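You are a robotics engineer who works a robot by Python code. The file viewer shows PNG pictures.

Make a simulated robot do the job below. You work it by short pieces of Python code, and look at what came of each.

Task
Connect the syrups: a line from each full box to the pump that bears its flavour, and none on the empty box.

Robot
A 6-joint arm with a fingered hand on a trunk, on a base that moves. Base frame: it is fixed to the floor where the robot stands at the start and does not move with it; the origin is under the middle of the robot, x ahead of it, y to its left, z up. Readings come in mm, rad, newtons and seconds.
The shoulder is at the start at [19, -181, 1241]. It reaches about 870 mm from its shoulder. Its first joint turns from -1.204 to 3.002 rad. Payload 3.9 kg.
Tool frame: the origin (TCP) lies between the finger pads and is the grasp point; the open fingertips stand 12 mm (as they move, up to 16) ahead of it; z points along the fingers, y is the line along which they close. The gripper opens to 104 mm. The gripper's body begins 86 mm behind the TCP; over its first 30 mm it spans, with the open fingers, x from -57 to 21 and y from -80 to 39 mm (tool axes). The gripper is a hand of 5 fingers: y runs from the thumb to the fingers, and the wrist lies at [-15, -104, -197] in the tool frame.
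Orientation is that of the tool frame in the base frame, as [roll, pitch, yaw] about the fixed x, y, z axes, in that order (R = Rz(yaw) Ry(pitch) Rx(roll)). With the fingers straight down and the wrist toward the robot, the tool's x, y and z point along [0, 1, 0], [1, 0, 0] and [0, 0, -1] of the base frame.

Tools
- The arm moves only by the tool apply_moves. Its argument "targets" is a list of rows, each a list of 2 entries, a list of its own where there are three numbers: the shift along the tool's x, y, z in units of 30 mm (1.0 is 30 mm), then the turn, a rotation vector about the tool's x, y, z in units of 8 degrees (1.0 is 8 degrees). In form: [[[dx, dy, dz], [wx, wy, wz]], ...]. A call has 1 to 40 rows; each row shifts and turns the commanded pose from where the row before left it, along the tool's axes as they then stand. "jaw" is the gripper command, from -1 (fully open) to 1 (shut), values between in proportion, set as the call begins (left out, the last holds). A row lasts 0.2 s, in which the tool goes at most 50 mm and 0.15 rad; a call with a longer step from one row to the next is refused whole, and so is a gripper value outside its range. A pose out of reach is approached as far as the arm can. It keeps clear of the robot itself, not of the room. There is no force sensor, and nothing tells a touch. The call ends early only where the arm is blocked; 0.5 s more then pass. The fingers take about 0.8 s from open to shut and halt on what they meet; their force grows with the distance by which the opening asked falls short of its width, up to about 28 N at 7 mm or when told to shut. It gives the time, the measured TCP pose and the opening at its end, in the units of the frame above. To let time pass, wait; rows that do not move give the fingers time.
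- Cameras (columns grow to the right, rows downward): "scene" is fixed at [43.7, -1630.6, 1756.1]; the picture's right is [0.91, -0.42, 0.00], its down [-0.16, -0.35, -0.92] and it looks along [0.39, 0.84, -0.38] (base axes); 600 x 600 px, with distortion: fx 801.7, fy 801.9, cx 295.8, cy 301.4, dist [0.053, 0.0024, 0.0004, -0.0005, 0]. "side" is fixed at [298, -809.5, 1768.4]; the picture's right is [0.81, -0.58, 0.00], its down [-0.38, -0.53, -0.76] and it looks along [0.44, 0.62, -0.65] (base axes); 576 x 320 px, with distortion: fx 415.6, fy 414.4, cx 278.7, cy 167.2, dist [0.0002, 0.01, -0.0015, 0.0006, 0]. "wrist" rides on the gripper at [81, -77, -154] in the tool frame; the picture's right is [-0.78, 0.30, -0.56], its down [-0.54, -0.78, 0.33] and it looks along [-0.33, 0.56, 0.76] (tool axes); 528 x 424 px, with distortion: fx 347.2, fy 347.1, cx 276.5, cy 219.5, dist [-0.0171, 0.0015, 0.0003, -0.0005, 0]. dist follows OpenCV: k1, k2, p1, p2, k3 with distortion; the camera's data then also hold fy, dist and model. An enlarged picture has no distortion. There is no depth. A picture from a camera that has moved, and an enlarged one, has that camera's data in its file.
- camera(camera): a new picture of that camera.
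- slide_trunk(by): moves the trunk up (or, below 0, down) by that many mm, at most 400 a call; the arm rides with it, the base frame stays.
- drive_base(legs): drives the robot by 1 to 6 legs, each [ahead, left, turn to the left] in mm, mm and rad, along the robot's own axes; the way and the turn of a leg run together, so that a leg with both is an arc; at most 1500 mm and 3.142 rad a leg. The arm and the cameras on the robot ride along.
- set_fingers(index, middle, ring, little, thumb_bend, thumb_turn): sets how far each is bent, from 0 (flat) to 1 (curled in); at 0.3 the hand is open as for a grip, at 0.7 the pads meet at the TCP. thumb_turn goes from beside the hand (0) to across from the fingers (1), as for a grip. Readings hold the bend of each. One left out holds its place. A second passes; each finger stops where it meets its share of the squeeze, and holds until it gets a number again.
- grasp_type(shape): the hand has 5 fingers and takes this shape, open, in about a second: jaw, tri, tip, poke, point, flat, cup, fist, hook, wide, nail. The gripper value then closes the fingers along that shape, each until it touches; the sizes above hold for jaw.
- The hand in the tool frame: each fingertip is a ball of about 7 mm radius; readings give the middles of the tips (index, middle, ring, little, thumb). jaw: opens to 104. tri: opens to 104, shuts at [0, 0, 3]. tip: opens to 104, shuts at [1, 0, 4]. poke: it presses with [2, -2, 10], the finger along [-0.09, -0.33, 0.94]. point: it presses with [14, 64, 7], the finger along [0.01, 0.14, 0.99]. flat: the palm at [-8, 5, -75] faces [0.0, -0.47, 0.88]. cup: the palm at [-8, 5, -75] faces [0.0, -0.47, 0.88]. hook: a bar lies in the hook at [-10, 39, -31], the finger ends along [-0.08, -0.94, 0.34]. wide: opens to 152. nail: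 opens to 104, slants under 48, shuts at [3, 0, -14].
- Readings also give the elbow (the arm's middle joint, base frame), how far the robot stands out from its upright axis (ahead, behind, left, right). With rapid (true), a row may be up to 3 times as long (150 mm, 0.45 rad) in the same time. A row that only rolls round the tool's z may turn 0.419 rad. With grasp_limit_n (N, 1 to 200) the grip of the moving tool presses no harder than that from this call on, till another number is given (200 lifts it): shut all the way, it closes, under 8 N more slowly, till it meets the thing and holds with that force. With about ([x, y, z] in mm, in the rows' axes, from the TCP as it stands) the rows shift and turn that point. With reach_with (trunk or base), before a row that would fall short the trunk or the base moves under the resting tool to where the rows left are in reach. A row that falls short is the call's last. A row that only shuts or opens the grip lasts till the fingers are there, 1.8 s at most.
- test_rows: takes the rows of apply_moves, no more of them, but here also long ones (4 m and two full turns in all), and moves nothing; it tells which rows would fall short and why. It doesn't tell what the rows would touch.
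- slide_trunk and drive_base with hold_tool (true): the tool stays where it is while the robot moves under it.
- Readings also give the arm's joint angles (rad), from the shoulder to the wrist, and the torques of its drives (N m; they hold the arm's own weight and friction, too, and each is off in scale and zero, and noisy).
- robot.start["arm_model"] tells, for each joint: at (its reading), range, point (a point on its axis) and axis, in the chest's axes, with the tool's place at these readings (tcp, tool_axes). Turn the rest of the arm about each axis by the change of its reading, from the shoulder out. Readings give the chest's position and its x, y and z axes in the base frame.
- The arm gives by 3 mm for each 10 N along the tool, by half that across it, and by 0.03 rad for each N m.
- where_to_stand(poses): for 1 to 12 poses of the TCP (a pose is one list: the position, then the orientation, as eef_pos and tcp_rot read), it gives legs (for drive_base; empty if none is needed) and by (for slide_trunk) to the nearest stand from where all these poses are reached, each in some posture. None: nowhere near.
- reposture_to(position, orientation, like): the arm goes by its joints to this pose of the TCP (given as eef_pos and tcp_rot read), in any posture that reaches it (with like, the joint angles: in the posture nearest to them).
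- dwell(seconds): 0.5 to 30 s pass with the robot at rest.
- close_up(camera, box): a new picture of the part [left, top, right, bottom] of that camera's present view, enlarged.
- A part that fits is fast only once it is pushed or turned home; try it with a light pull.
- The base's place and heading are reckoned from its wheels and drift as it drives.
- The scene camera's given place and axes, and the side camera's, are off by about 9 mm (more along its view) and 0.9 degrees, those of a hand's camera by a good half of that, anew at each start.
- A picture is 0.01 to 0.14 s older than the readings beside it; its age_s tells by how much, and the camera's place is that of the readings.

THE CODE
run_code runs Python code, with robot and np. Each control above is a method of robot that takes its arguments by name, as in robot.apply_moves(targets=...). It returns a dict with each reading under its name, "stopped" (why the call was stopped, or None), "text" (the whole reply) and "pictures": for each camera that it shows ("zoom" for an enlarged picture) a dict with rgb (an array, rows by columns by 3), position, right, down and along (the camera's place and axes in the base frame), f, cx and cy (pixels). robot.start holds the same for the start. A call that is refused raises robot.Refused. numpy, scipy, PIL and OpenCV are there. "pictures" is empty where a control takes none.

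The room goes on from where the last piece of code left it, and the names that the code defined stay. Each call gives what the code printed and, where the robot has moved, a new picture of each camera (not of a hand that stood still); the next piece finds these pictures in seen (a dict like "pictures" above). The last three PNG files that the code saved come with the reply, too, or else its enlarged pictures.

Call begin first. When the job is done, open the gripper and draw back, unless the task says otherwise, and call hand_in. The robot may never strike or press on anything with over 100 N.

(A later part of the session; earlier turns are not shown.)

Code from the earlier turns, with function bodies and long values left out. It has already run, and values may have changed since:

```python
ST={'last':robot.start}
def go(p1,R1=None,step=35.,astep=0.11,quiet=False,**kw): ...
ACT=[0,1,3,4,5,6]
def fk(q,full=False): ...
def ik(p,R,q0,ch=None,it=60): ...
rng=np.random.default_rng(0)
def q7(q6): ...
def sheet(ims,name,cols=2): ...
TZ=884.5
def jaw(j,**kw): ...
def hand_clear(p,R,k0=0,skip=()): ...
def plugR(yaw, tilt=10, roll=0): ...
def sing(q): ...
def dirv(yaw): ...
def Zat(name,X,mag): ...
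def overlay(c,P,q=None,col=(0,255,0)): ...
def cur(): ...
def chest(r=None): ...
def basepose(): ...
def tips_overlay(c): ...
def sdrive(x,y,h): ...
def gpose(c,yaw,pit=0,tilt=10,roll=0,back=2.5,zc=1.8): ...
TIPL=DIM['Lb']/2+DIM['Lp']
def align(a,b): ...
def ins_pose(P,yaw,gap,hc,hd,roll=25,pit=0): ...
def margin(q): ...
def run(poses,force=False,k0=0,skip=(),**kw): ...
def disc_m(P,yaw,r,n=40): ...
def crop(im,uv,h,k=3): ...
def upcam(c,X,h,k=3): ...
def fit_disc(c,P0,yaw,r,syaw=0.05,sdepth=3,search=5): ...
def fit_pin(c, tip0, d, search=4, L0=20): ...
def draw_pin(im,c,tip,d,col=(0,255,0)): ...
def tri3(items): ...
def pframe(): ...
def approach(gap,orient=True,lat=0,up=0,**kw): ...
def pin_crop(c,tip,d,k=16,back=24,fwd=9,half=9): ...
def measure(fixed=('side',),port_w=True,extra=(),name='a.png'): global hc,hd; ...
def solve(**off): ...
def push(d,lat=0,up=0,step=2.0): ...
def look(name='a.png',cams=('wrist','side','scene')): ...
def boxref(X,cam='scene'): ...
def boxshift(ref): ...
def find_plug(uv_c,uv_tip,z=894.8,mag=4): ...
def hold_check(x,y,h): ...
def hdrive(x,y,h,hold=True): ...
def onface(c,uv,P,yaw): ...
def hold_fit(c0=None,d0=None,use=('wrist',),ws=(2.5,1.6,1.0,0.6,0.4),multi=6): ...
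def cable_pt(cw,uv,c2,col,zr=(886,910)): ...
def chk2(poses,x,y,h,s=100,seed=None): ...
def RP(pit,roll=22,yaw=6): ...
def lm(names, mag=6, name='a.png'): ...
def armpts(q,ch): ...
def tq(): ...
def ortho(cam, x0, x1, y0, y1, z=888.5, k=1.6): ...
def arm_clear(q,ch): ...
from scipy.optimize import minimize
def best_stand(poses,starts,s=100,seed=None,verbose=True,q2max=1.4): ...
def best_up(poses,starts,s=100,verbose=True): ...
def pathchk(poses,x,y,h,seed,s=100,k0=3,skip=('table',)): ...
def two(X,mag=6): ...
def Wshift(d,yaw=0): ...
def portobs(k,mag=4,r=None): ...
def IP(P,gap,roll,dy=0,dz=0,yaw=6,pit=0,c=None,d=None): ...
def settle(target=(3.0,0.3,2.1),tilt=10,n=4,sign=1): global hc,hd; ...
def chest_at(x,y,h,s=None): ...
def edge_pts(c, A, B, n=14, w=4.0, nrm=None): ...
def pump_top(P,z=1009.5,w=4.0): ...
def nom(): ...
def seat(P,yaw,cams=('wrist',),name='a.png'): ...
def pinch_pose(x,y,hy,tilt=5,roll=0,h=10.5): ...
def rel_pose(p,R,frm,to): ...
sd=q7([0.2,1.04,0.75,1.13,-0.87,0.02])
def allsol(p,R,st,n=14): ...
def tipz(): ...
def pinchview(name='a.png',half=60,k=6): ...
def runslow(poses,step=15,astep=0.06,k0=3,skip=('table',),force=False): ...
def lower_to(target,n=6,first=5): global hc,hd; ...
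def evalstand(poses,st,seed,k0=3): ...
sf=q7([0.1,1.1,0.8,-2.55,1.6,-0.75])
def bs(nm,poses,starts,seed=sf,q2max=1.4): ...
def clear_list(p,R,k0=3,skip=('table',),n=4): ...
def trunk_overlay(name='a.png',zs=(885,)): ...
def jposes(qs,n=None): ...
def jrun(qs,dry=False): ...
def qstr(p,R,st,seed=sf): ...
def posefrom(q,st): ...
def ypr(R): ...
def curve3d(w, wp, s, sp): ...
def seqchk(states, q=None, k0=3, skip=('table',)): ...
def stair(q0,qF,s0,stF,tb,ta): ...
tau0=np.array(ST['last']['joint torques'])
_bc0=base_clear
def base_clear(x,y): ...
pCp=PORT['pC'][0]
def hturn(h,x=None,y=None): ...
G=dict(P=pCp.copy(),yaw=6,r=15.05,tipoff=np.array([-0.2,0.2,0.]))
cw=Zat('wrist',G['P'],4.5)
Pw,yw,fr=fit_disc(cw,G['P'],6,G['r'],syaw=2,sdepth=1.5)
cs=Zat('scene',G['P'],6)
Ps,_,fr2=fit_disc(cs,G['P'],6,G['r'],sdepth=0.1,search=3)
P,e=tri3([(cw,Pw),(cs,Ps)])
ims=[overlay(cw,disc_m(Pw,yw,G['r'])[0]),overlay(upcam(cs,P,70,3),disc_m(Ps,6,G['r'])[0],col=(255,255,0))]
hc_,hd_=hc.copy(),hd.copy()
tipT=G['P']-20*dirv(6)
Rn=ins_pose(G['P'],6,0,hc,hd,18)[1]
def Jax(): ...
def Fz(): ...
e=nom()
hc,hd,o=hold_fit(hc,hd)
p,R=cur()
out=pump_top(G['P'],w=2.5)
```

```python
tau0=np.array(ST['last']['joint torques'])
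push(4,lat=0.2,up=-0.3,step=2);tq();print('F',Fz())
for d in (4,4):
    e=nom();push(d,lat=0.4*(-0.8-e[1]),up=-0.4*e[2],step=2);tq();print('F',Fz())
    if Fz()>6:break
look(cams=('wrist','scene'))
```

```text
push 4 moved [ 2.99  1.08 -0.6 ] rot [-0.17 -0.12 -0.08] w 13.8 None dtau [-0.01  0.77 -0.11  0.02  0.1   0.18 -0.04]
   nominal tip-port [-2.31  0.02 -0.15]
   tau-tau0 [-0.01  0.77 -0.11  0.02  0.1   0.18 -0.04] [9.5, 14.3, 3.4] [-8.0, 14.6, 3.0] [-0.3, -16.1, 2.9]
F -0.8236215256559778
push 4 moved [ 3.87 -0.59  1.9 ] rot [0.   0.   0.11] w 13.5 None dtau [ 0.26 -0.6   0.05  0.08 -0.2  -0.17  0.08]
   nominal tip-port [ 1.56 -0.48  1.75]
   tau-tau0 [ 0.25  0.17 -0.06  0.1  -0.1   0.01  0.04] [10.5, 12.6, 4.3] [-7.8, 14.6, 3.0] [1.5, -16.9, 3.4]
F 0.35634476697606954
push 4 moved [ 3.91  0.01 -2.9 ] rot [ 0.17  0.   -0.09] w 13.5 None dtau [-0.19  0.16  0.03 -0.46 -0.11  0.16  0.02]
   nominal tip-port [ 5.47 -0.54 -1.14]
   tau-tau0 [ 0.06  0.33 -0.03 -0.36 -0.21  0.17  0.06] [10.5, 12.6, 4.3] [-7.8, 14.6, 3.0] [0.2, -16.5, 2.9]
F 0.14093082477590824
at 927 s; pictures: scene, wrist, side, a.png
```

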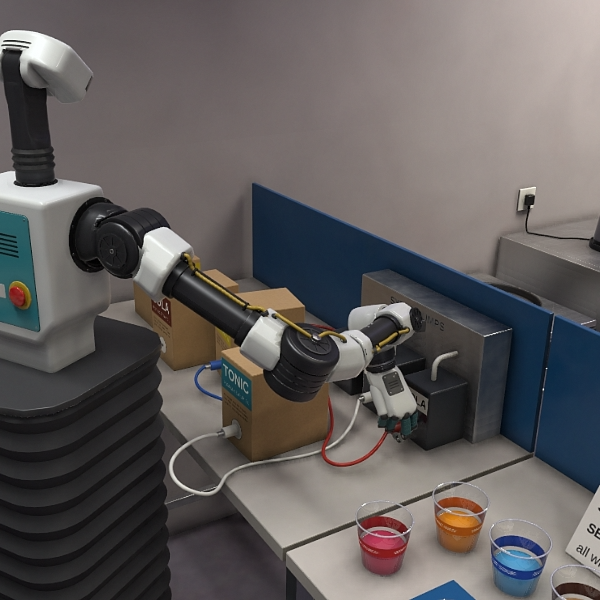

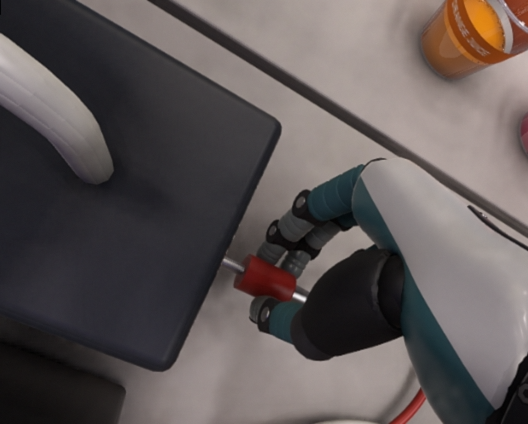

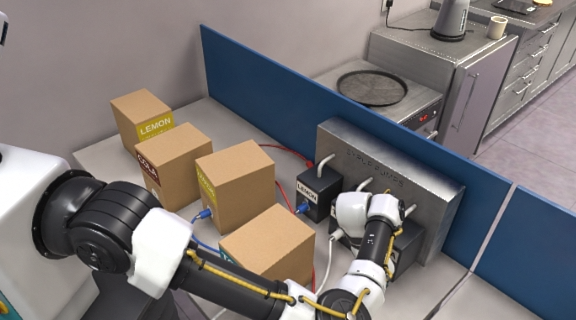

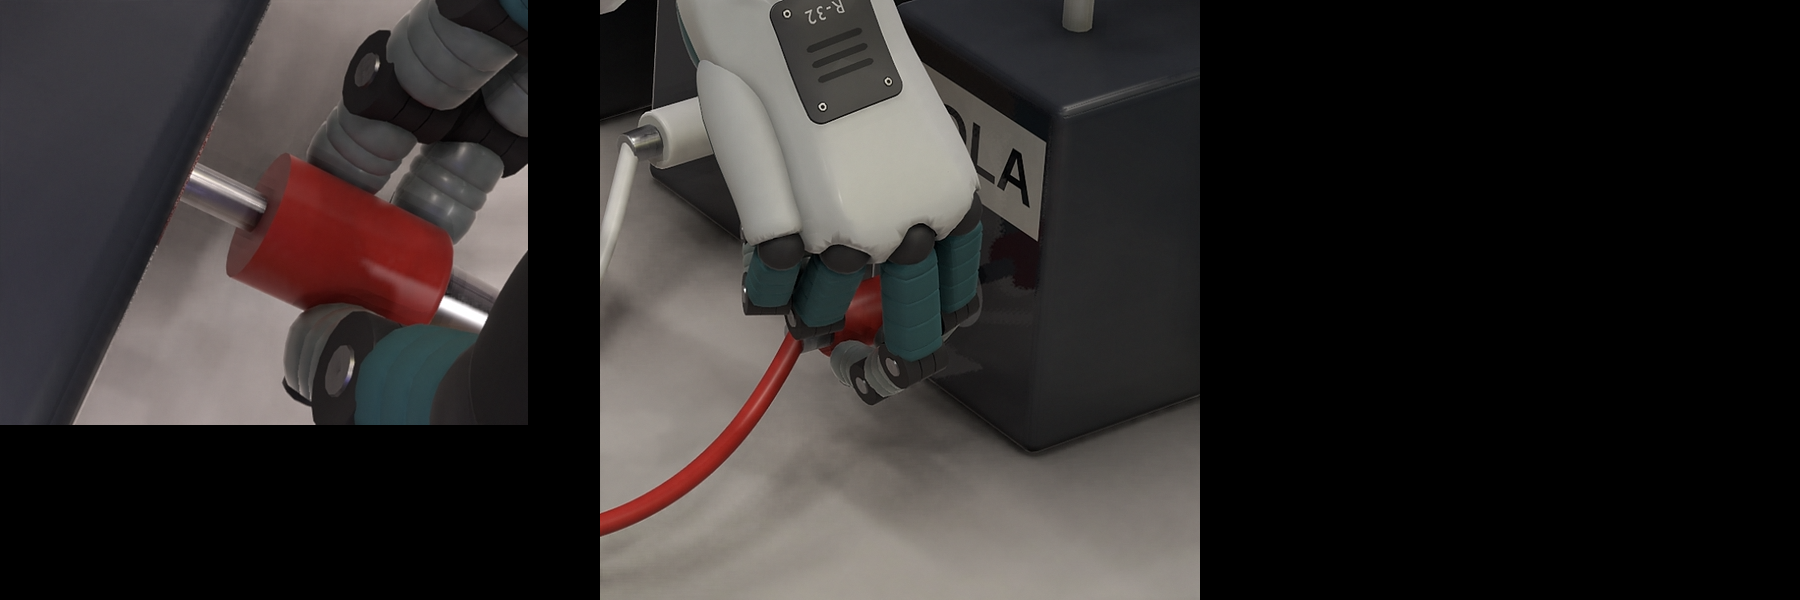

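```python
import time, inspect
print(nom(), G)
```

```text
[ 5.47  -0.537 -1.137] {'P': array([ 870.576, -451.867,  927.224]), 'yaw': 6, 'r': 15.05, 'tipoff': array([-0.528,  0.426, -1.007]), 'M': {'tipw': array([ 851.103, -452.463,  925.339]), 'dw': array([ 0.98, -0.2 , -0.02]), 'port': [({'position': array([   55.43 , -1615.502,  1749.259]), 'right': array([ 0.906, -0.423,  0.013]), 'down': array([-0.147, -0.344, -0.927]), 'along': array([ 0.397,  0.838, -0.374]), 'f': 4821.9, 'cx': -380.7, 'cy': -434.5, 'age_s': 0.024, 'rgb': array([[[146, 144, 140],
        [147, 145, 142],
        [146, 145, 142],
        ...,
        [ 25,  25,  27],
        [ 25,  26,  28],
        [ 31,  32,  33]],

       [[147, 145, 141],
        [147, 146, 142],
        [146, 145, 142],
        ...,
        [ 26,  26,  29],
        [ 26,  26,  28],
        [ 27,  28,  29]],

       [[145, 143, 140],
        [146, 145, 142],
        [147, 146, 143],
        ...,
        [ 25,  24,  27],
        [ 24,  24,  26],
        [ 24,  26,  27]],

       ...,

       [[156, 148, 142],
        [157, 150, 142],
        [155, 149, 140],
        ...,
        [146, 141, 135],
        [149, 144, 138],
        [147, 141, 136]],

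       [[157, 150, 142],
        [157, 150, 142],
        [156, 150, 141],
        ...,
        [148, 143, 135],
        [148, 142, 136],
        [147, 141, 135]],

       [[155, 150, 141],
        [156, 152, 142],
        [155, 150, 141],
        ...,
        [147, 142, 135],
        [148, 143, 136],
        [148, 141, 135]]], shape=(600, 600, 3), dtype=uint8), 'name': 'scene'}, array([ 869.784, -450.769,  926.981]))], 'pin': {'wrist': ({'position': array([ 870.162, -436.062, 1116.946]), 'right': array([-0.916, -0.211,  0.341]), 'down': array([-0.268,  0.955, -0.13 ]), 'along': array([-0.298, -0.211, -0.931]), 'f': 2078.2, 'cx': 677.0, 'cy': 14.7, 'age_s': 0.016, 'rgb': array([[[ 77,  71,  68],
        [ 77,  71,  68],
        [ 78,  72,  69],
        ...,
        [133, 121, 119],
        [132, 121, 118],
        [131, 119, 116]],

       [[ 76,  69,  67],
        [ 77,  70,  67],
        [ 77,  71,  67],
        ...,
        [132, 121, 118],
        [131, 119, 117],
        [134, 121, 119]],

       [[ 75,  69,  66],
        [ 77,  71,  67],
        [ 78,  72,  68],
        ...,
        [132, 121, 119],
        [131, 120, 118],
        [133, 120, 119]],

       ...,

       [[ 95,  87,  86],
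        [ 94,  85,  84],
        [ 97,  87,  87],
        ...,
        [106,  31,  29],
        [107,  31,  29],
        [108,  32,  29]],

       [[ 95,  87,  87],
        [ 95,  87,  86],
        [ 96,  87,  87],
        ...,
        [105,  31,  29],
        [105,  30,  28],
        [106,  30,  28]],

       [[ 94,  86,  86],
        [ 93,  85,  84],
        [ 95,  87,  87],
        ...,
        [104,  31,  29],
        [104,  29,  27],
        [107,  31,  30]]], shape=(425, 528, 3), dtype=uint8), 'tool': (array([ 803.571, -441.512,  927.97 ]), array([[ 0.951, -0.231,  0.203],
       [-0.281, -0.922,  0.268],
       [ 0.126, -0.312, -0.942]])), 'name': 'wrist'}, <function pin_crop.<locals>.back3 at 0x7f8217c25260>), 'scene': ({'position': array([   55.43 , -1615.502,  1749.259]), 'right': array([ 0.906, -0.423,  0.013]), 'down': array([-0.147, -0.344, -0.927]), 'along': array([ 0.397,  0.838, -0.374]), 'f': 4821.9, 'cx': -380.7, 'cy': -434.5, 'age_s': 0.024, 'rgb': array([[[146, 144, 140],
        [147, 145, 142],
        [146, 145, 142],
        ...,
        [ 25,  25,  27],
        [ 25,  26,  28],
        [ 31,  32,  33]],

       [[147, 145, 141],
        [147, 146, 142],
        [146, 145, 142],
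        ...,
        [ 26,  26,  29],
        [ 26,  26,  28],
        [ 27,  28,  29]],

       [[145, 143, 140],
        [146, 145, 142],
        [147, 146, 143],
        ...,
        [ 25,  24,  27],
        [ 24,  24,  26],
        [ 24,  26,  27]],

       ...,

       [[156, 148, 142],
        [157, 150, 142],
        [155, 149, 140],
        ...,
        [146, 141, 135],
        [149, 144, 138],
        [147, 141, 136]],

       [[157, 150, 142],
        [157, 150, 142],
        [156, 150, 141],
        ...,
        [148, 143, 135],
        [148, 142, 136],
        [147, 141, 135]],

       [[155, 150, 141],
        [156, 152, 142],
        [155, 150, 141],
        ...,
        [147, 142, 135],
        [148, 143, 136],
        [148, 141, 135]]], shape=(600, 600, 3), dtype=uint8), 'name': 'scene'}, <function pin_crop.<locals>.back3 at 0x7f8217c27b00>)}, 'fixed': ('scene',)}, 'tip': array([ 850.575, -452.037,  924.332]), 'tt': array([47.222, -0.02 , 10.17 ])}
at 927 s; pictures: none, as the robot has not moved
```

```python
for d in (5,6,6):
    e=nom(); push(d,lat=0.4*(-0.8-e[1]),up=-0.4*e[2]); tq(); f=Fz(); print('   Fz',round(f,1))
    if abs(f)>14: break
```

```text
push 5 moved [ 5.08 -0.48  0.7 ] rot [-0.06  0.06 -0.01] w 13.5 None dtau [ 1.4   0.54  0.01  0.52 -0.15 -0.57  0.07]
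   nominal tip-port [10.55 -1.03 -0.49]
   tau-tau0 [ 1.46  0.87 -0.02  0.16 -0.36 -0.4   0.13] [10.5, 12.6, 4.3] [-7.8, 14.6, 3.0] [0.2, -16.5, 2.9]
   Fz 2.7
push 6 moved [ 6.48 -0.49  0.8 ] rot [ 0.   -0.   -0.11] w 13.6 None dtau [ 0.73 -0.04 -0.02  0.6   0.03 -0.15  0.03]
   nominal tip-port [17.02 -1.61  0.31]
   tau-tau0 [ 2.19  0.83 -0.04  0.76 -0.33 -0.55  0.16] [9.3, 12.8, 4.1] [-7.8, 14.6, 3.0] [0.2, -16.5, 2.9]
   Fz 3.3
push 6 moved [ 2.58  0.91 -0.9 ] rot [0.05 0.17 0.12] w 13.7 None dtau [ 1.81  1.19  0.04 -0.49 -0.67 -1.25  0.14]
   nominal tip-port [19.59 -0.59 -0.73]
   tau-tau0 [ 4.    2.02  0.    0.27 -1.   -1.8   0.3 ] [8.9, 13.2, 2.8] [-7.8, 14.6, 3.0] [0.2, -16.5, 2.9]
   Fz 9.5
at 931 s; pictures: scene, wrist, side
```

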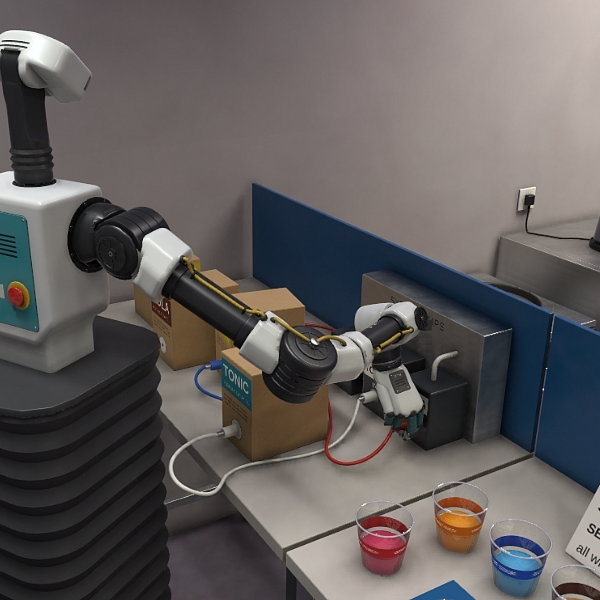

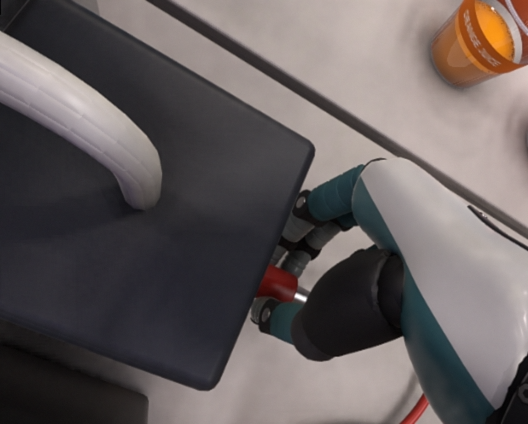

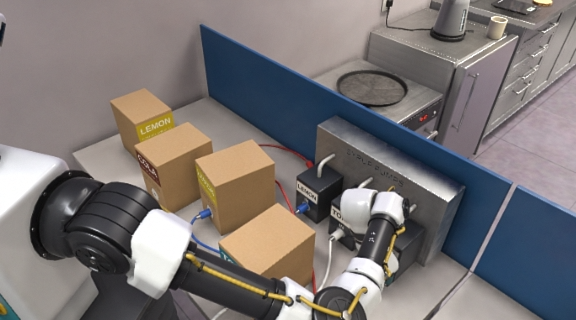

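```python
for d in (4,4):
    e=nom(); push(d,lat=0.4*(-0.8-e[1]),up=-0.4*e[2]); tq(); f=Fz(); print('   Fz',round(f,1))
    if abs(f)>17: break
```

```text
push 4 moved [4.43 0.17 1.  ] rot [-0.23  0.22  0.03] w 13.7 None dtau [ 0.43  1.11  0.09  1.39  0.26 -0.38  0.09]
   nominal tip-port [24.01 -0.41  0.07]
   tau-tau0 [ 4.43  3.13  0.09  1.66 -0.74 -2.18  0.39] [8.9, 13.2, 2.8] [-7.8, 14.6, 3.0] [-0.4, -15.9, 2.8]
   Fz 10.7
push 4 moved [ 2.68 -0.3  -0.7 ] rot [0. 0. 0.] w 13.7 None dtau [ 0.53 -0.88 -0.3  -0.78 -0.26  0.15  0.  ]
   nominal tip-port [26.69 -0.71 -0.63]
   tau-tau0 [ 4.96  2.25 -0.21  0.88 -1.   -2.03  0.39] [8.9, 13.2, 2.8] [-7.8, 14.6, 3.0] [0.0, -16.3, 3.0]
   Fz 10.7
at 933 s; pictures: scene, wrist, side
```

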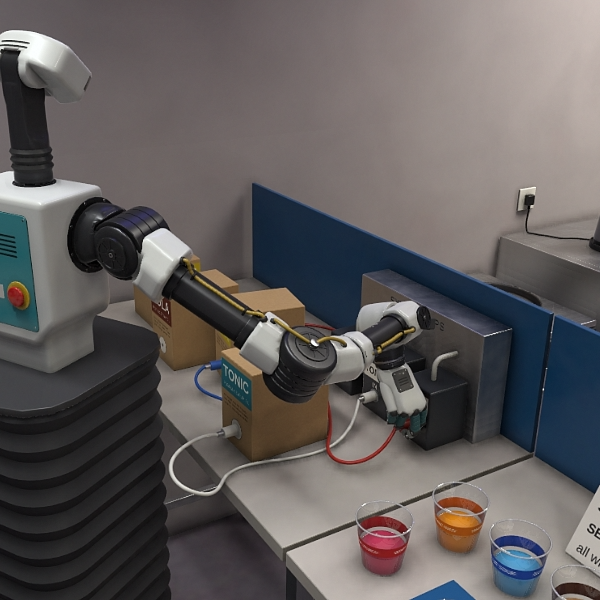

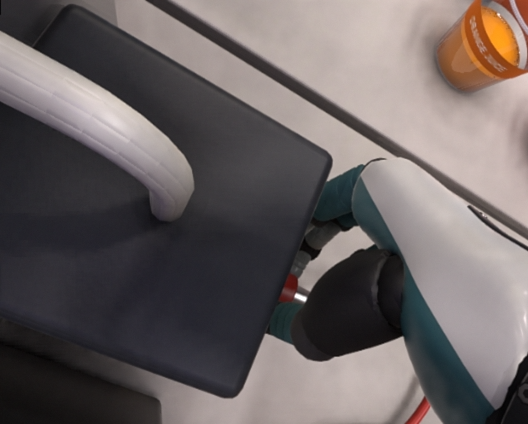

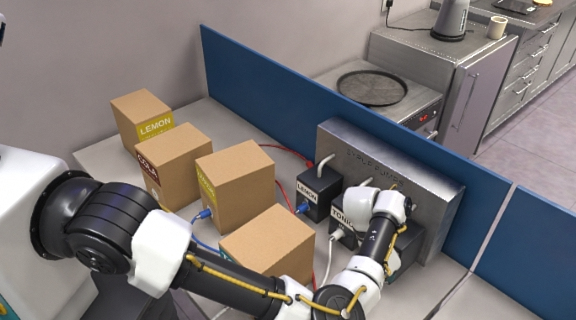

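```python
for d in (4,3.5):
    e=nom(); push(d,lat=0.4*(-0.8-e[1]),up=-0.4*e[2]); tq(); f=Fz(); print('   Fz',round(f,1))
    if abs(f)>16: break
cs=seat(G['P'],6,('wrist','scene','side'))
```

```text
push 4 moved [3.21 1.36 0.1 ] rot [ 0.17 -0.11 -0.09] w 13.7 None dtau [ 0.42  0.17  0.11 -0.05 -0.17 -0.15  0.01]
   nominal tip-port [29.91  0.58 -0.43]
   tau-tau0 [ 5.38  2.42 -0.1   0.83 -1.17 -2.18  0.4 ] [8.9, 13.2, 2.8] [-7.8, 14.6, 3.0] [0.0, -16.3, 3.0]
   Fz 11.6
push 3.5 moved [ 0.69 -1.56 -0.2 ] rot [0.05 0.34 0.12] w 13.7 None dtau [ 1.99  1.75  0.1   0.18 -0.75 -1.18  0.25]
   nominal tip-port [30.58 -0.86 -0.91]
   tau-tau0 [ 7.37  4.17  0.    1.01 -1.92 -3.36  0.65] [9.1, 12.2, 2.5] [-7.8, 14.6, 3.0] [-1.3, -17.8, 3.4]
   Fz 18.0
at 934 s; pictures: scene, wrist, side, a.png
```

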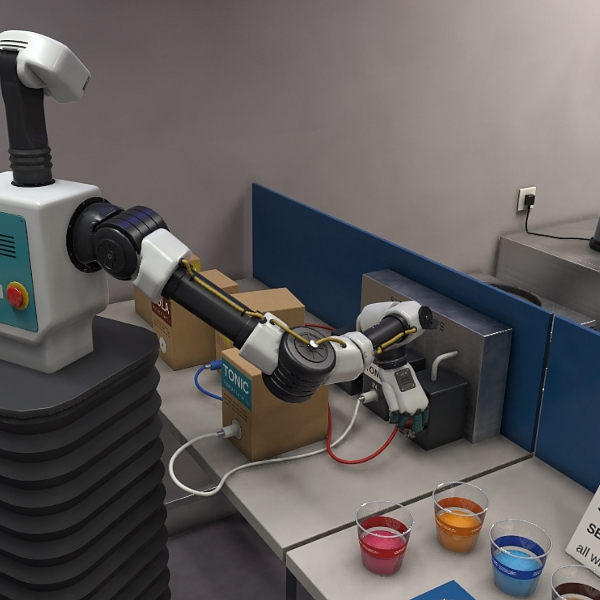

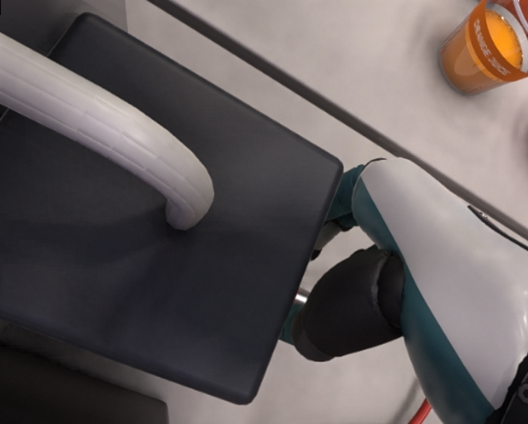

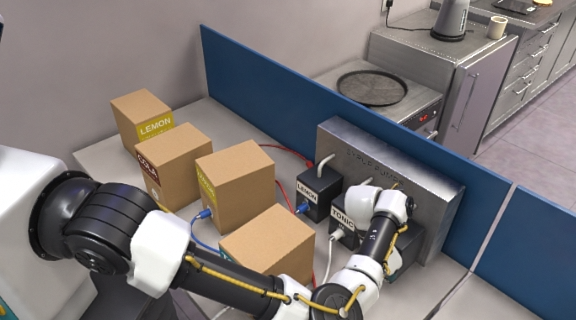

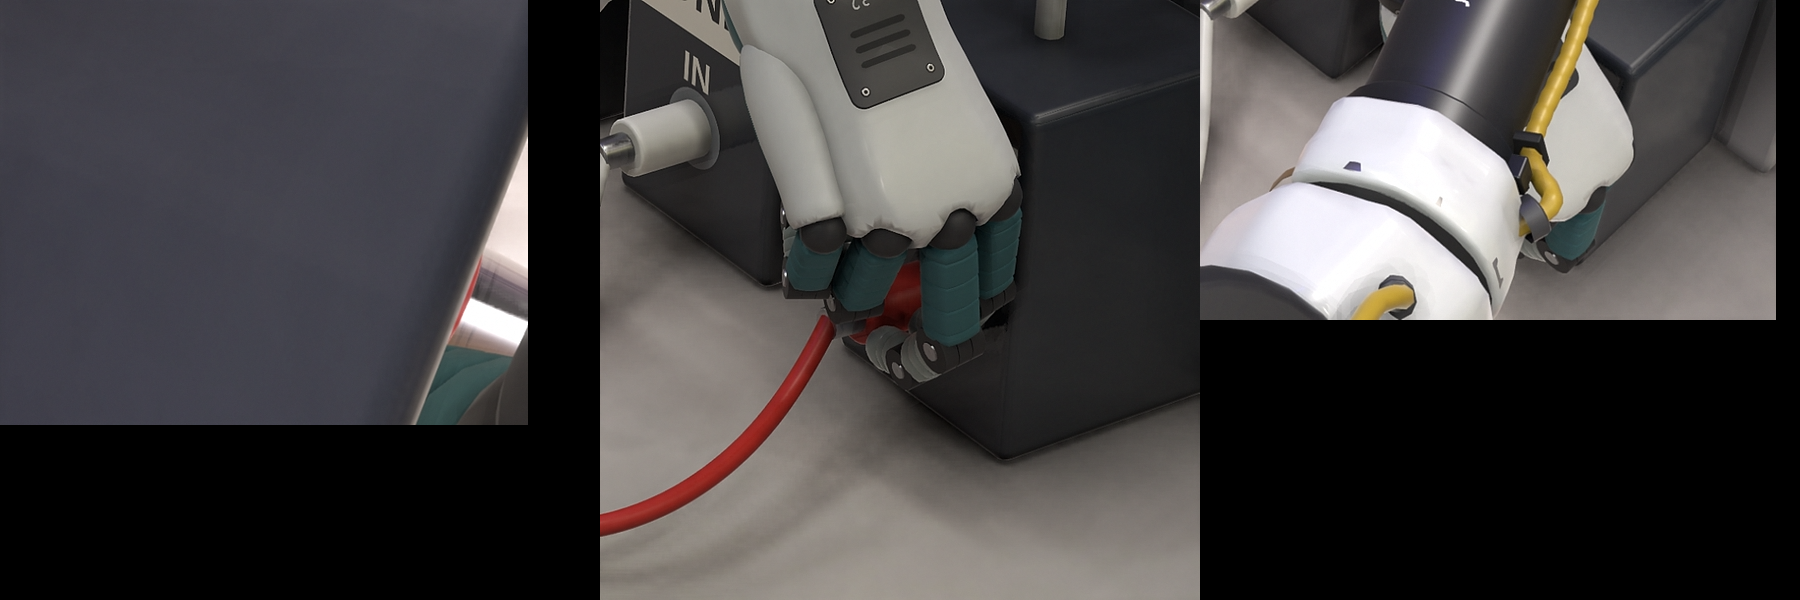

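```python
for k in range(4):
    push(-2.2); f=Fz(); print('   Fz',round(f,1))
    if f<3.5: break
jaw(0.25)
p,R=cur()
d=dirv(6)
poses=[(p-4*d,R),(p-14*d-30*R[:,2],R),(p-45*d-50*R[:,2],R)]
st=basepose()
print(seqchk([(a,b,st) for a,b in poses]))
```

```text
push -2.2 moved [0.01 0.2  0.1 ] rot [ 0.   -0.17 -0.  ] w 14.3 None dtau [-2.18 -0.55  0.04  0.08  0.67  0.83 -0.1 ]
   nominal tip-port [30.6  -0.67 -0.67]
   Fz 13.4
push -2.2 moved [-0.38  0.23  0.1 ] rot [ 0.   -0.06  0.06] w 14.3 None dtau [-1.41 -0.22 -0.15 -0.16  0.16  0.52 -0.09]
   nominal tip-port [30.22 -0.39 -0.52]
   Fz 10.9
push -2.2 moved [ 1.6  -0.02 -0.3 ] rot [-0.05 -0.29 -0.01] w 14.2 None dtau [-1.33 -0.23 -0.03 -0.25  0.14  0.88 -0.07]
   nominal tip-port [31.84 -0.42 -0.58]
   Fz 7.3
push -2.2 moved [-2.11 -0.04  1.5 ] rot [ 0.06 -0.29 -0.05] w 14.2 None dtau [-1.24 -1.1   0.08 -0.13  0.39  0.84 -0.12]
   nominal tip-port [29.74 -0.5   1.16]
   Fz 3.2
jaw 0.25 w 40.3 [0.55, 0.56, 0.95, 0.96, 0.54, 1.0] [[9.2, 25.8, 4.4], [-9.0, 26.0, 2.8], [-25.3, -7.0, -55.5], [-35.6, -7.9, -62.4], [-0.6, -27.4, 2.4]]
[ 848. -454.  931.] [ 232.43 -244.93    0.63] e 0.0 m 0.37 sg 84 b 44 [ 0.09  1.03  1.41 -2.48  1.6  -1.07] (2.9, 'pipI', 'pC') (86.7, 'fore', 'pCpipe')
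[ 835. -465.  959.] [ 232.43 -244.93    0.63] e 0.0 m 0.40 sg 68 b 44 [-0.01  1.16  1.5  -2.33  1.59 -0.99] (8.1, 'pipI', 'pC') (91.9, 'fore', 'pCpipe')
[ 801. -474.  978.] [ 232.43 -244.93    0.63] e 0.0 m 0.43 sg 30 b 44 [-0.28  1.44  1.64 -2.07  1.42 -0.79] (27.5, 'pipI', 'pC') (121.1, 'fore', 'pCpipe')
[-0.278  1.435  0.     1.637 -2.075  1.416 -0.787]
at 938 s; pictures: scene, wrist, side
```

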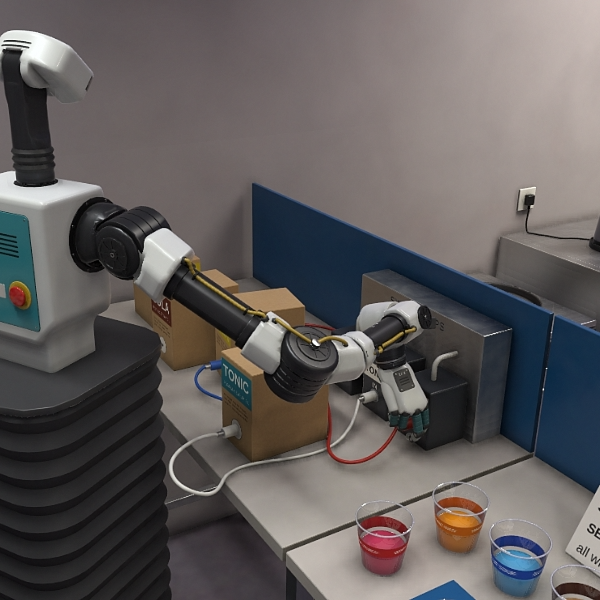

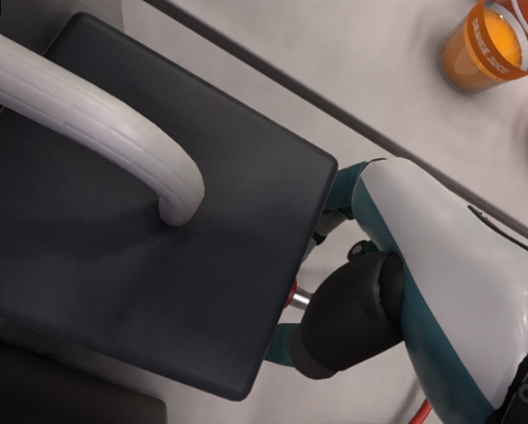

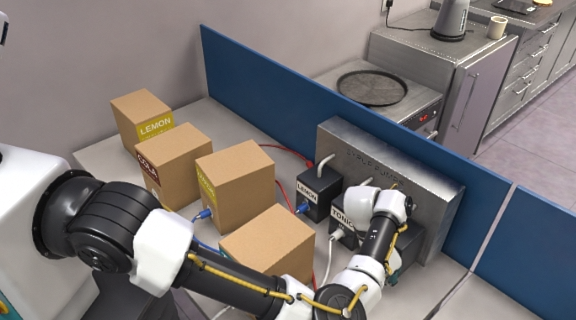

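```python
go(poses[0][0],R,step=4); go(poses[1][0],R,step=8)
go(p-26*d-40*R[:,2],R,step=8)
print(qstr(q7()) if False else ST['last']['joint angles'], cur()[0])
cs=seat(G['P'],6,('wrist','scene','side'))
```

```text
t 938.9 pos [ 824.5 -471.6  927.5] rot [-2.826 -0.147 -0.013] w 40.3 stop None
   err [ 0.604 -0.483 -1.   ] [0. 0. 0.]
t 940.3 pos [ 808.7 -480.9  956.8] rot [-2.826 -0.147 -0.013] w 40.3 stop None
   err [-0.947  0.174  0.089] [0. 0. 0.]
t 941.3 pos [ 796.4 -485.8  965.6] rot [-2.826 -0.148 -0.014] w 40.3 stop None
   err [ 0.179 -0.711 -0.514] [ 0.001 -0.057 -0.057]
[-0.113, 1.271, 0.0, 1.562, -2.225, 1.534, -0.908] [ 821.422 -469.691  968.37 ]
at 941 s; pictures: scene, wrist, side, a.png
```

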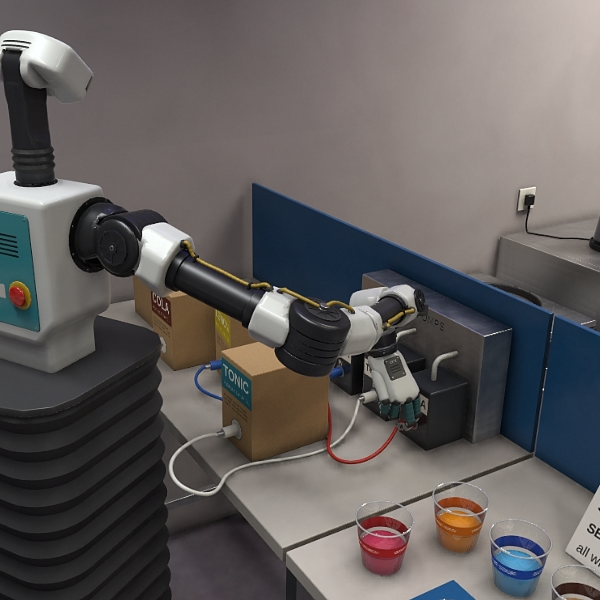

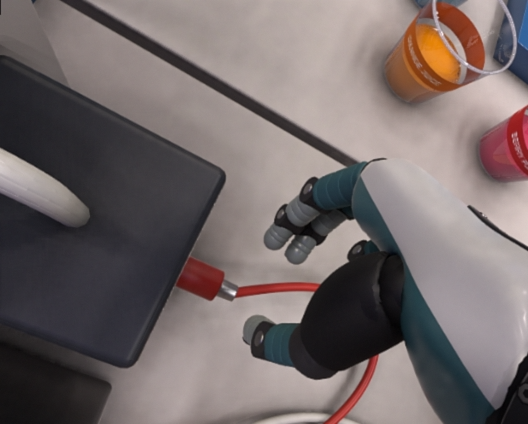

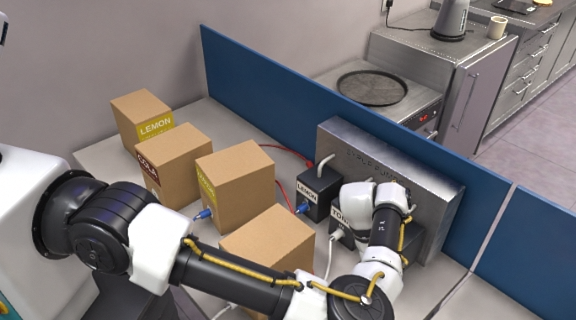

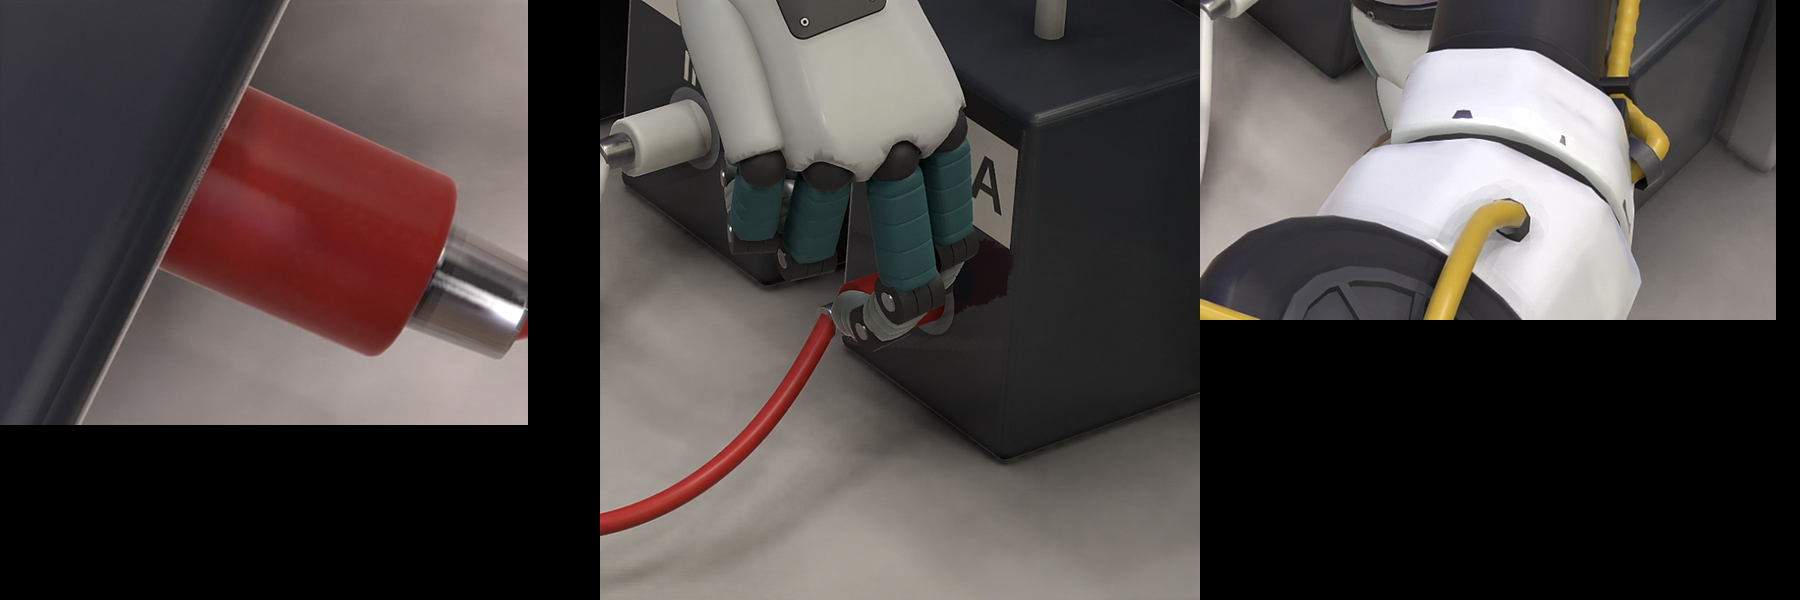

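```python
print(basepose(), cur()[0], ypr(cur()[1]))
```

```text
[ 232.428 -244.926    0.635] [ 821.422 -469.691  968.37 ] [ 3.7  8.9 17.9]
at 941 s; pictures: none, as the robot has not moved
```

```python
c1=Zat('side',[930,60,890],4);c2=Zat('scene',[930,60,890],4);c3=Zat('side',[975,0,890],6)
sheet([c1['rgb'],c2['rgb'],c3['rgb'],ortho(c1,780,1030,-150,250,890,1.5)],'a.png',2)
```

```text
at 941 s; pictures: a.png
```

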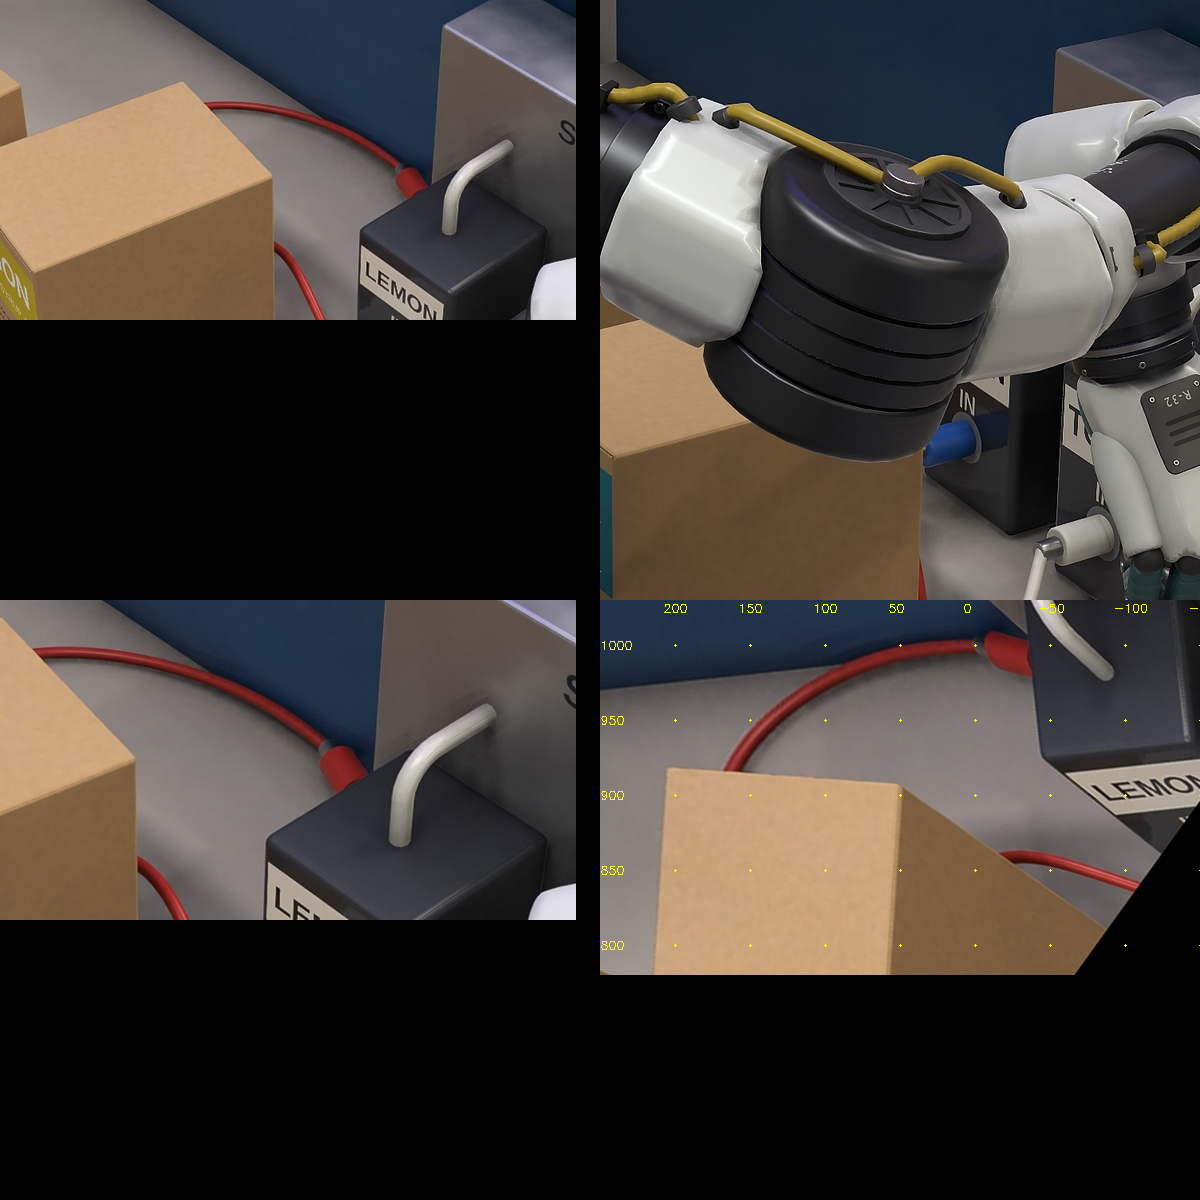

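```python
t0=time.time()
for c in ((860,330),):
  for yaw in (0,30,60,90,120):
    p,R=gpose([c[0],c[1],TZ+10.3],yaw,0,10,0,3)
    poses=[(p,R),(p+[0,0,120],R)]
    for nm,seed,starts in (('std',sd,[(140,135,1.1),(140,280,0.8)]),('flip',sf,[(150,200,1.3),(140,330,1.0)])):
        bs('%s %s yaw %d'%(nm,c,yaw),poses,starts,seed)
print(time.time()-t0)
```

```text
std (860, 330) yaw 0 hand (30.9, 'cam', 'part') score 0.12 stand (190,214,0.86) [([1.02, 0.13, 0.13, -0.5, -1.52, 2.48], (4.3, 'fore', 'far'), 4), ([0.89, 0.16, 0.8, -0.52, -1.98, 2.2], (23.4, 'el', 'far'), 75)]
flip (860, 330) yaw 0 hand (30.9, 'cam', 'part') score 0.84 stand (120,195,1.52) [([0.24, 1.09, 0.59, -2.65, 1.63, -0.8], (47.0, 'el', 'far'), 42), ([-0.07, 1.4, 0.9, -2.2, 1.8, -0.69], (87.2, 'fore', 'part'), 29)]
std (860, 330) yaw 30 hand (43.4, 'wrist', 'far') score -0.57 stand (52,226,1.21) [([0.85, 0.64, 0.16, -0.3, -1.11, 1.95], (-19.8, 'fore', 'far'), 2), ([0.6, 0.78, 0.9, -0.05, -1.63, 1.82], (29.9, 'el', 'far'), 57)]
flip (860, 330) yaw 30 hand (43.4, 'wrist', 'far') score 0.89 stand (209,50,1.62) [([0.04, 1.07, 1.09, -2.64, 1.69, -0.82], (51.8, 'el', 'cola'), 73), ([-0.13, 1.41, 1.29, -2.24, 1.78, -0.71], (121.3, 'fore', 'part'), 34)]
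std (860, 330) yaw 60 hand (18.2, 'wrist', 'far') score -0.85 stand (60,205,0.93) [([0.99, 0.38, 0.1, -0.47, -0.77, 1.52], (-29.9, 'fore', 'far'), 0), ([0.81, 0.44, 0.85, -0.24, -1.31, 1.26], (24.8, 'el', 'far'), 73)]
flip (860, 330) yaw 60 hand (18.2, 'wrist', 'far') score 0.86 stand (33,181,1.40) [([0.23, 1.09, 0.6, -2.65, 0.94, -1.75], (48.1, 'fore', 'far'), 47), ([-0.1, 1.42, 0.91, -2.26, 1.11, -1.61], (154.8, 'el', 'cola'), 32)]
std (860, 330) yaw 90 hand (23.9, 'wrist', 'far') score -0.30 stand (13,219,1.15) [([0.79, 0.74, 0.26, 0.34, -0.59, 0.57], (-10.4, 'fore', 'far'), 0), ([0.45, 0.93, 0.99, 0.49, -1.06, 0.83], (51.4, 'el', 'cola'), 55)]
flip (860, 330) yaw 90 hand (23.9, 'wrist', 'far') score 1.11 stand (81,-9,1.56) [([0.36, 1.04, 0.48, -2.54, 0.73, -2.22], (38.7, 'el', 'cola'), 39), ([0.09, 1.32, 0.86, -2.29, 0.97, -2.04], (129.8, 'el', 'cola'), 45)]
std (860, 330) yaw 120 hand (55.0, 'pipM', 'part') score 0.64 stand (38,186,1.30) [([0.35, 0.97, 0.63, 1.12, -0.7, -0.04], (22.7, 'el', 'cola'), 22), ([-0.18, 1.37, 1.13, 1.36, -0.66, 0.44], (108.9, 'fore', 'far'), 22)]
flip (860, 330) yaw 120 hand (55.0, 'pipM', 'part') score 1.16 stand (220,-204,1.81) [([0.25, 1.05, 0.57, -2.28, 0.65, -2.54], (40.6, 'el', 'lemon'), 44), ([-0.03, 1.36, 0.91, -2.07, 0.82, -2.29], (101.5, 'fore', 'part'), 41)]
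22.23021364212036
at 941 s; pictures: none, as the robot has not moved
```

```python
for hy,roll in ((60,10),(90,10),(75,0),(100,15)):
    R=plugR(hy,0,roll)
    poses=[(np.array([890,90,1020.]),R),(np.array([890,90,897.]),R),(np.array([865,250,897.]),R),(np.array([845,400,897.]),R)]
    bs('hy %d roll %d'%(hy,roll),poses,[(150,50,1.55),(100,150,1.4),(200,-50,1.7)],sf)
    print([clear_list(p,R,3,n=1) for p,R in poses])
```

```text
hy 60 roll 10 hand (52.1, 'pipI', 'part') score -6.55 stand (113,203,1.05) [([-0.23, 1.5, 0.96, -1.92, 1.1, -2.04], (120.8, 'fore', 'part'), 16), ([0.86, 0.6, 0.55, -2.86, 1.3, -1.99], (36.1, 'el', 'far'), 46)]
[[(52, 'pipI', 'part')], [(52, 'pipI', 'part')], [(60, 'pipI', 'part')], [(64, 'pipI', 'part')]]
hy 90 roll 10 hand (36.2, 'wrist', 'lemon') score -3.52 stand (131,259,0.87) [([0.03, 1.35, 0.97, -1.92, 1.02, -2.81], (135.4, 'fore', 'part'), 38), ([0.69, 0.53, 0.82, -2.86, 1.18, -2.58], (13.2, 'el', 'far'), 76)]
[[(50, 'pipI', 'part')], [(36, 'wrist', 'lemon')], [(58, 'pipI', 'part')], [(61, 'wrist', 'far')]]
hy 75 roll 0 hand (25.7, 'wrist', 'far') score -7.32 stand (52,284,1.01) [([-0.16, 1.43, 0.71, -1.87, 0.78, -2.58], (132.7, 'fore', 'lemon'), 23), ([0.74, 0.69, 0.61, -2.86, 1.03, -2.27], (22.5, 'el', 'far'), 53)]
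[[(52, 'pipI', 'part')], [(39, 'wrist', 'cola')], [(32, 'wrist', 'far')], [(26, 'wrist', 'far')]]
hy 100 roll 15 hand (41.3, 'wrist', 'lemon') score -4.04 stand (151,85,1.06) [([0.05, 1.33, 1.09, -1.97, 1.16, -2.69], (102.8, 'fore', 'part'), 42), ([1.12, 0.46, 0.11, -2.86, 0.94, -2.72], (72.3, 'el', 'cola'), 3)]
[[(48, 'pipM', 'part')], [(41, 'wrist', 'lemon')], [(56, 'pipM', 'part')], [(60, 'pipM', 'part')]]
at 941 s; pictures: none, as the robot has not moved
```

```python
for hy,tilt,roll in ((60,0,10),(75,0,10),(90,0,15),(75,5,15)):
    R=plugR(hy,tilt,roll)
    poses=[(np.array([890,90,1000.]),R),(np.array([890,90,897.]),R)]
    b=bs('hy %d roll %d'%(hy,roll),poses,[(200,-150,1.6),(180,-50,1.4)],sf)
    st=np.array(b[1:4])
    for dx,dy in ((0,0),(-20,150),(-40,300)):
        s2=st+[dx,dy,0];print('    ',s2.round(2),qstr(np.array([890+dx,90+dy,897.]),R,s2),round(base_clear(*s2[:2])),clear_list(np.array([890+dx,90+dy,897.]),R,3,n=1))
print(ST['last']['text'])
```

```text
hy 60 roll 10 hand (52.1, 'pipI', 'part') score 1.30 stand (202,-182,1.53) [([0.03, 1.32, 1.12, -2.28, 1.52, -1.5], (97.3, 'fore', 'part'), 46), ([0.15, 1.08, 0.93, -2.54, 1.39, -1.57], (45.5, 'el', 'lemon'), 68)]
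     [ 202.4  -182.14    1.53] [ 0.15  1.08  0.93 -2.54  1.39 -1.57] cl  45 sg 67 m0.33 68 [(52, 'pipI', 'part')]
     [182.4  -32.14   1.53] [ 0.15  1.08  0.93 -2.54  1.39 -1.57] cl  52 sg 67 m0.33 72 [(56, 'pipI', 'part')]
     [162.4  117.86   1.53] [ 0.15  1.08  0.93 -2.54  1.39 -1.57] cl  56 sg 67 m0.33 76 [(61, 'pipI', 'part')]
hy 75 roll 10 hand (49.3, 'pipI', 'part') score 1.30 stand (147,-109,1.40) [([0.06, 1.32, 1.04, -2.26, 1.31, -1.92], (107.1, 'fore', 'part'), 46), ([0.19, 1.08, 0.83, -2.5, 1.16, -2.01], (45.5, 'fore', 'lemon'), 64)]
     [ 147.33 -108.77    1.4 ] [ 0.19  1.08  0.83 -2.5   1.16 -2.01] cl  45 sg 63 m0.36 115 [(49, 'pipI', 'part')]
     [127.33  41.23   1.4 ] [ 0.19  1.08  0.83 -2.5   1.16 -2.01] cl  46 sg 63 m0.36 119 [(54, 'pipI', 'part')]
     [107.33 191.23   1.4 ] [ 0.19  1.08  0.83 -2.5   1.16 -2.01] cl  53 sg 63 m0.36 38 [(58, 'pipI', 'part')]
hy 90 roll 15 hand (45.9, 'wrist', 'lemon') score 1.26 stand (153,-64,1.31) [([0.04, 1.32, 1.03, -2.09, 1.21, -2.29], (90.8, 'fore', 'part'), 44), ([0.17, 1.08, 0.82, -2.32, 1.08, -2.41], (44.2, 'el', 'lemon'), 64)]
     [153.02 -64.22   1.31] [ 0.17  1.08  0.82 -2.32  1.08 -2.41] cl  44 sg 63 m0.55 105 [(46, 'wrist', 'lemon')]
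     [133.02  85.78   1.31] [ 0.17  1.08  0.82 -2.32  1.08 -2.41] cl  44 sg 63 m0.55 109 [(52, 'mcpI', 'part')]
     [113.02 235.78   1.31] [ 0.17  1.08  0.82 -2.32  1.08 -2.41] cl  48 sg 63 m0.55 -6 [(57, 'mcpI', 'part')]
hy 75 roll 15 hand (39.4, 'wrist', 'lemon') score 1.26 stand (224,-218,1.52) [([-0.01, 1.34, 1.18, -2.15, 1.34, -1.65], (88.2, 'fore', 'part'), 44), ([0.1, 1.08, 0.99, -2.41, 1.23, -1.74], (44.1, 'el', 'lemon'), 73)]
     [ 224.38 -218.01    1.52] [ 0.1   1.08  0.99 -2.41  1.23 -1.74] cl  44 sg 72 m0.46 50 [(39, 'wrist', 'lemon')]
     [204.38 -68.01   1.52] [ 0.1   1.08  0.99 -2.41  1.23 -1.74] cl  47 sg 72 m0.46 54 [(53, 'pipI', 'part')]
     [184.38  81.99   1.52] [ 0.1   1.08  0.99 -2.41  1.23 -1.74] cl  56 sg 72 m0.46 58 [(57, 'pipI', 'part')]
time: 941.3
eef_pos: [796.4, -485.8, 965.6]
tcp_rot: [-2.826, -0.148, -0.014]
grip_width: 40.3
shape: tri
bend: [0.55, 0.56, 0.95, 0.96, 0.54, 1.0]
fingertips: [[9.2, 25.8, 4.4], [-9.0, 26.0, 2.8], [-25.3, -7.0, -55.5], [-35.6, -7.9, -62.4], [-0.6, -27.4, 2.4]]
joint angles: [-0.113, 1.271, 0.0, 1.562, -2.225, 1.534, -0.908]
joint torques: [8.48, 15.29, -1.1, 2.82, 0.43, 0.3, -0.16]
elbow: [517.2, -630.1, 1251.3]
joints allow a turn about the tool's z of: [3.316, -0.349]
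trunk travel left (down, up): [-453.0, 5.0]
robot x, y, heading: [214.4, -243.5, 0.605]
stands out: [370.0, 321.0, 284.0, 592.0]
chest position: [188.5, -262.2, 1349.6]
chest axes: [[0.8207, 0.5713, -0.0001], [-0.5713, 0.8207, 0.0042], [0.0025, -0.0034, 1.0]]
at 941 s; pictures: none, as the robot has not moved
```

```python
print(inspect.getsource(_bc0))
def freec(q,st,k0=0):
    p,R=posefrom(q,st);return min(hand_clear(p,R,k0)[0],arm_clear(q,chest_at(*st))[0])
qc=np.array(ST['last']['joint angles']);s0=basepose()
stA=np.array([175,-140,1.47]);RA=plugR(70,0,10)
qA,e=ik(np.array([890,90,1000.]),RA,sf,chest_at(*stA),80);print(qA.round(2),e)
def cost(v,verbose=False):
    q=q7(v);c1=min(freec(qc+(q-qc)*t,s0,3) for t in (0.25,0.5,0.75,1))
    c2=min(freec(q,s0+(stA-s0)*t) for t in np.linspace(0,1,9))
    c3=min(freec(qA+(q-qA)*t,stA,3) for t in (0.25,0.5,0.75))
    sg=min(min(sing(qc+(q-qc)*t),sing(qA+(q-qA)*t)) for t in (0.33,0.66,1))
    if verbose:print(q[ACT].round(2),c1,c2,c3,sg,margin(q),posefrom(q,s0)[0].round(),ypr(posefrom(q,s0)[1]),posefrom(q,stA)[0].round(),ypr(posefrom(q,stA)[1]))
    return -min(c1/25,c2/45,c3/35,sg/35,margin(q)/0.2,1.2)+0.1*np.linalg.norm(q-qc)
best=[]
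for k in range(4):
    x0=(qc+qA)[ACT]/2+np.array([-0.1,0,0.2,0.2,0,0])+rng.normal(size=6)*0.15
    r=minimize(cost,x0,method='Nelder-Mead',options=dict(maxfev=300,initial_simplex=x0+np.r_[np.zeros((1,6)),np.eye(6)*0.2]));best.append((r.fun,r.x));print(round(r.fun,2));cost(r.x,True)
```

```text
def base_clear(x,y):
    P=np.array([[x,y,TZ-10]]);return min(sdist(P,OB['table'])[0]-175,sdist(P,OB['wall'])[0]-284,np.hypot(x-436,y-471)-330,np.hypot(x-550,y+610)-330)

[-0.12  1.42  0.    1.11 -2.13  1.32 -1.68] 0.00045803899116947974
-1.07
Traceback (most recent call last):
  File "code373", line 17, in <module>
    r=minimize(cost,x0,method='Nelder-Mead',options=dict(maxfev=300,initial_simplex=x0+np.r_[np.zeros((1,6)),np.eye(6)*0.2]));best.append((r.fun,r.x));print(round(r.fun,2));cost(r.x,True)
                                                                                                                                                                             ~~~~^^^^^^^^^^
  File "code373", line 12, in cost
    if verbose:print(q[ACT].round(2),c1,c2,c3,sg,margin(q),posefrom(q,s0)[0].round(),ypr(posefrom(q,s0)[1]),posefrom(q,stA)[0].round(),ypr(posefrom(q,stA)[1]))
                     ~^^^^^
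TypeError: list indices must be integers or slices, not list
at 941 s; pictures: none, as the robot has not moved
```

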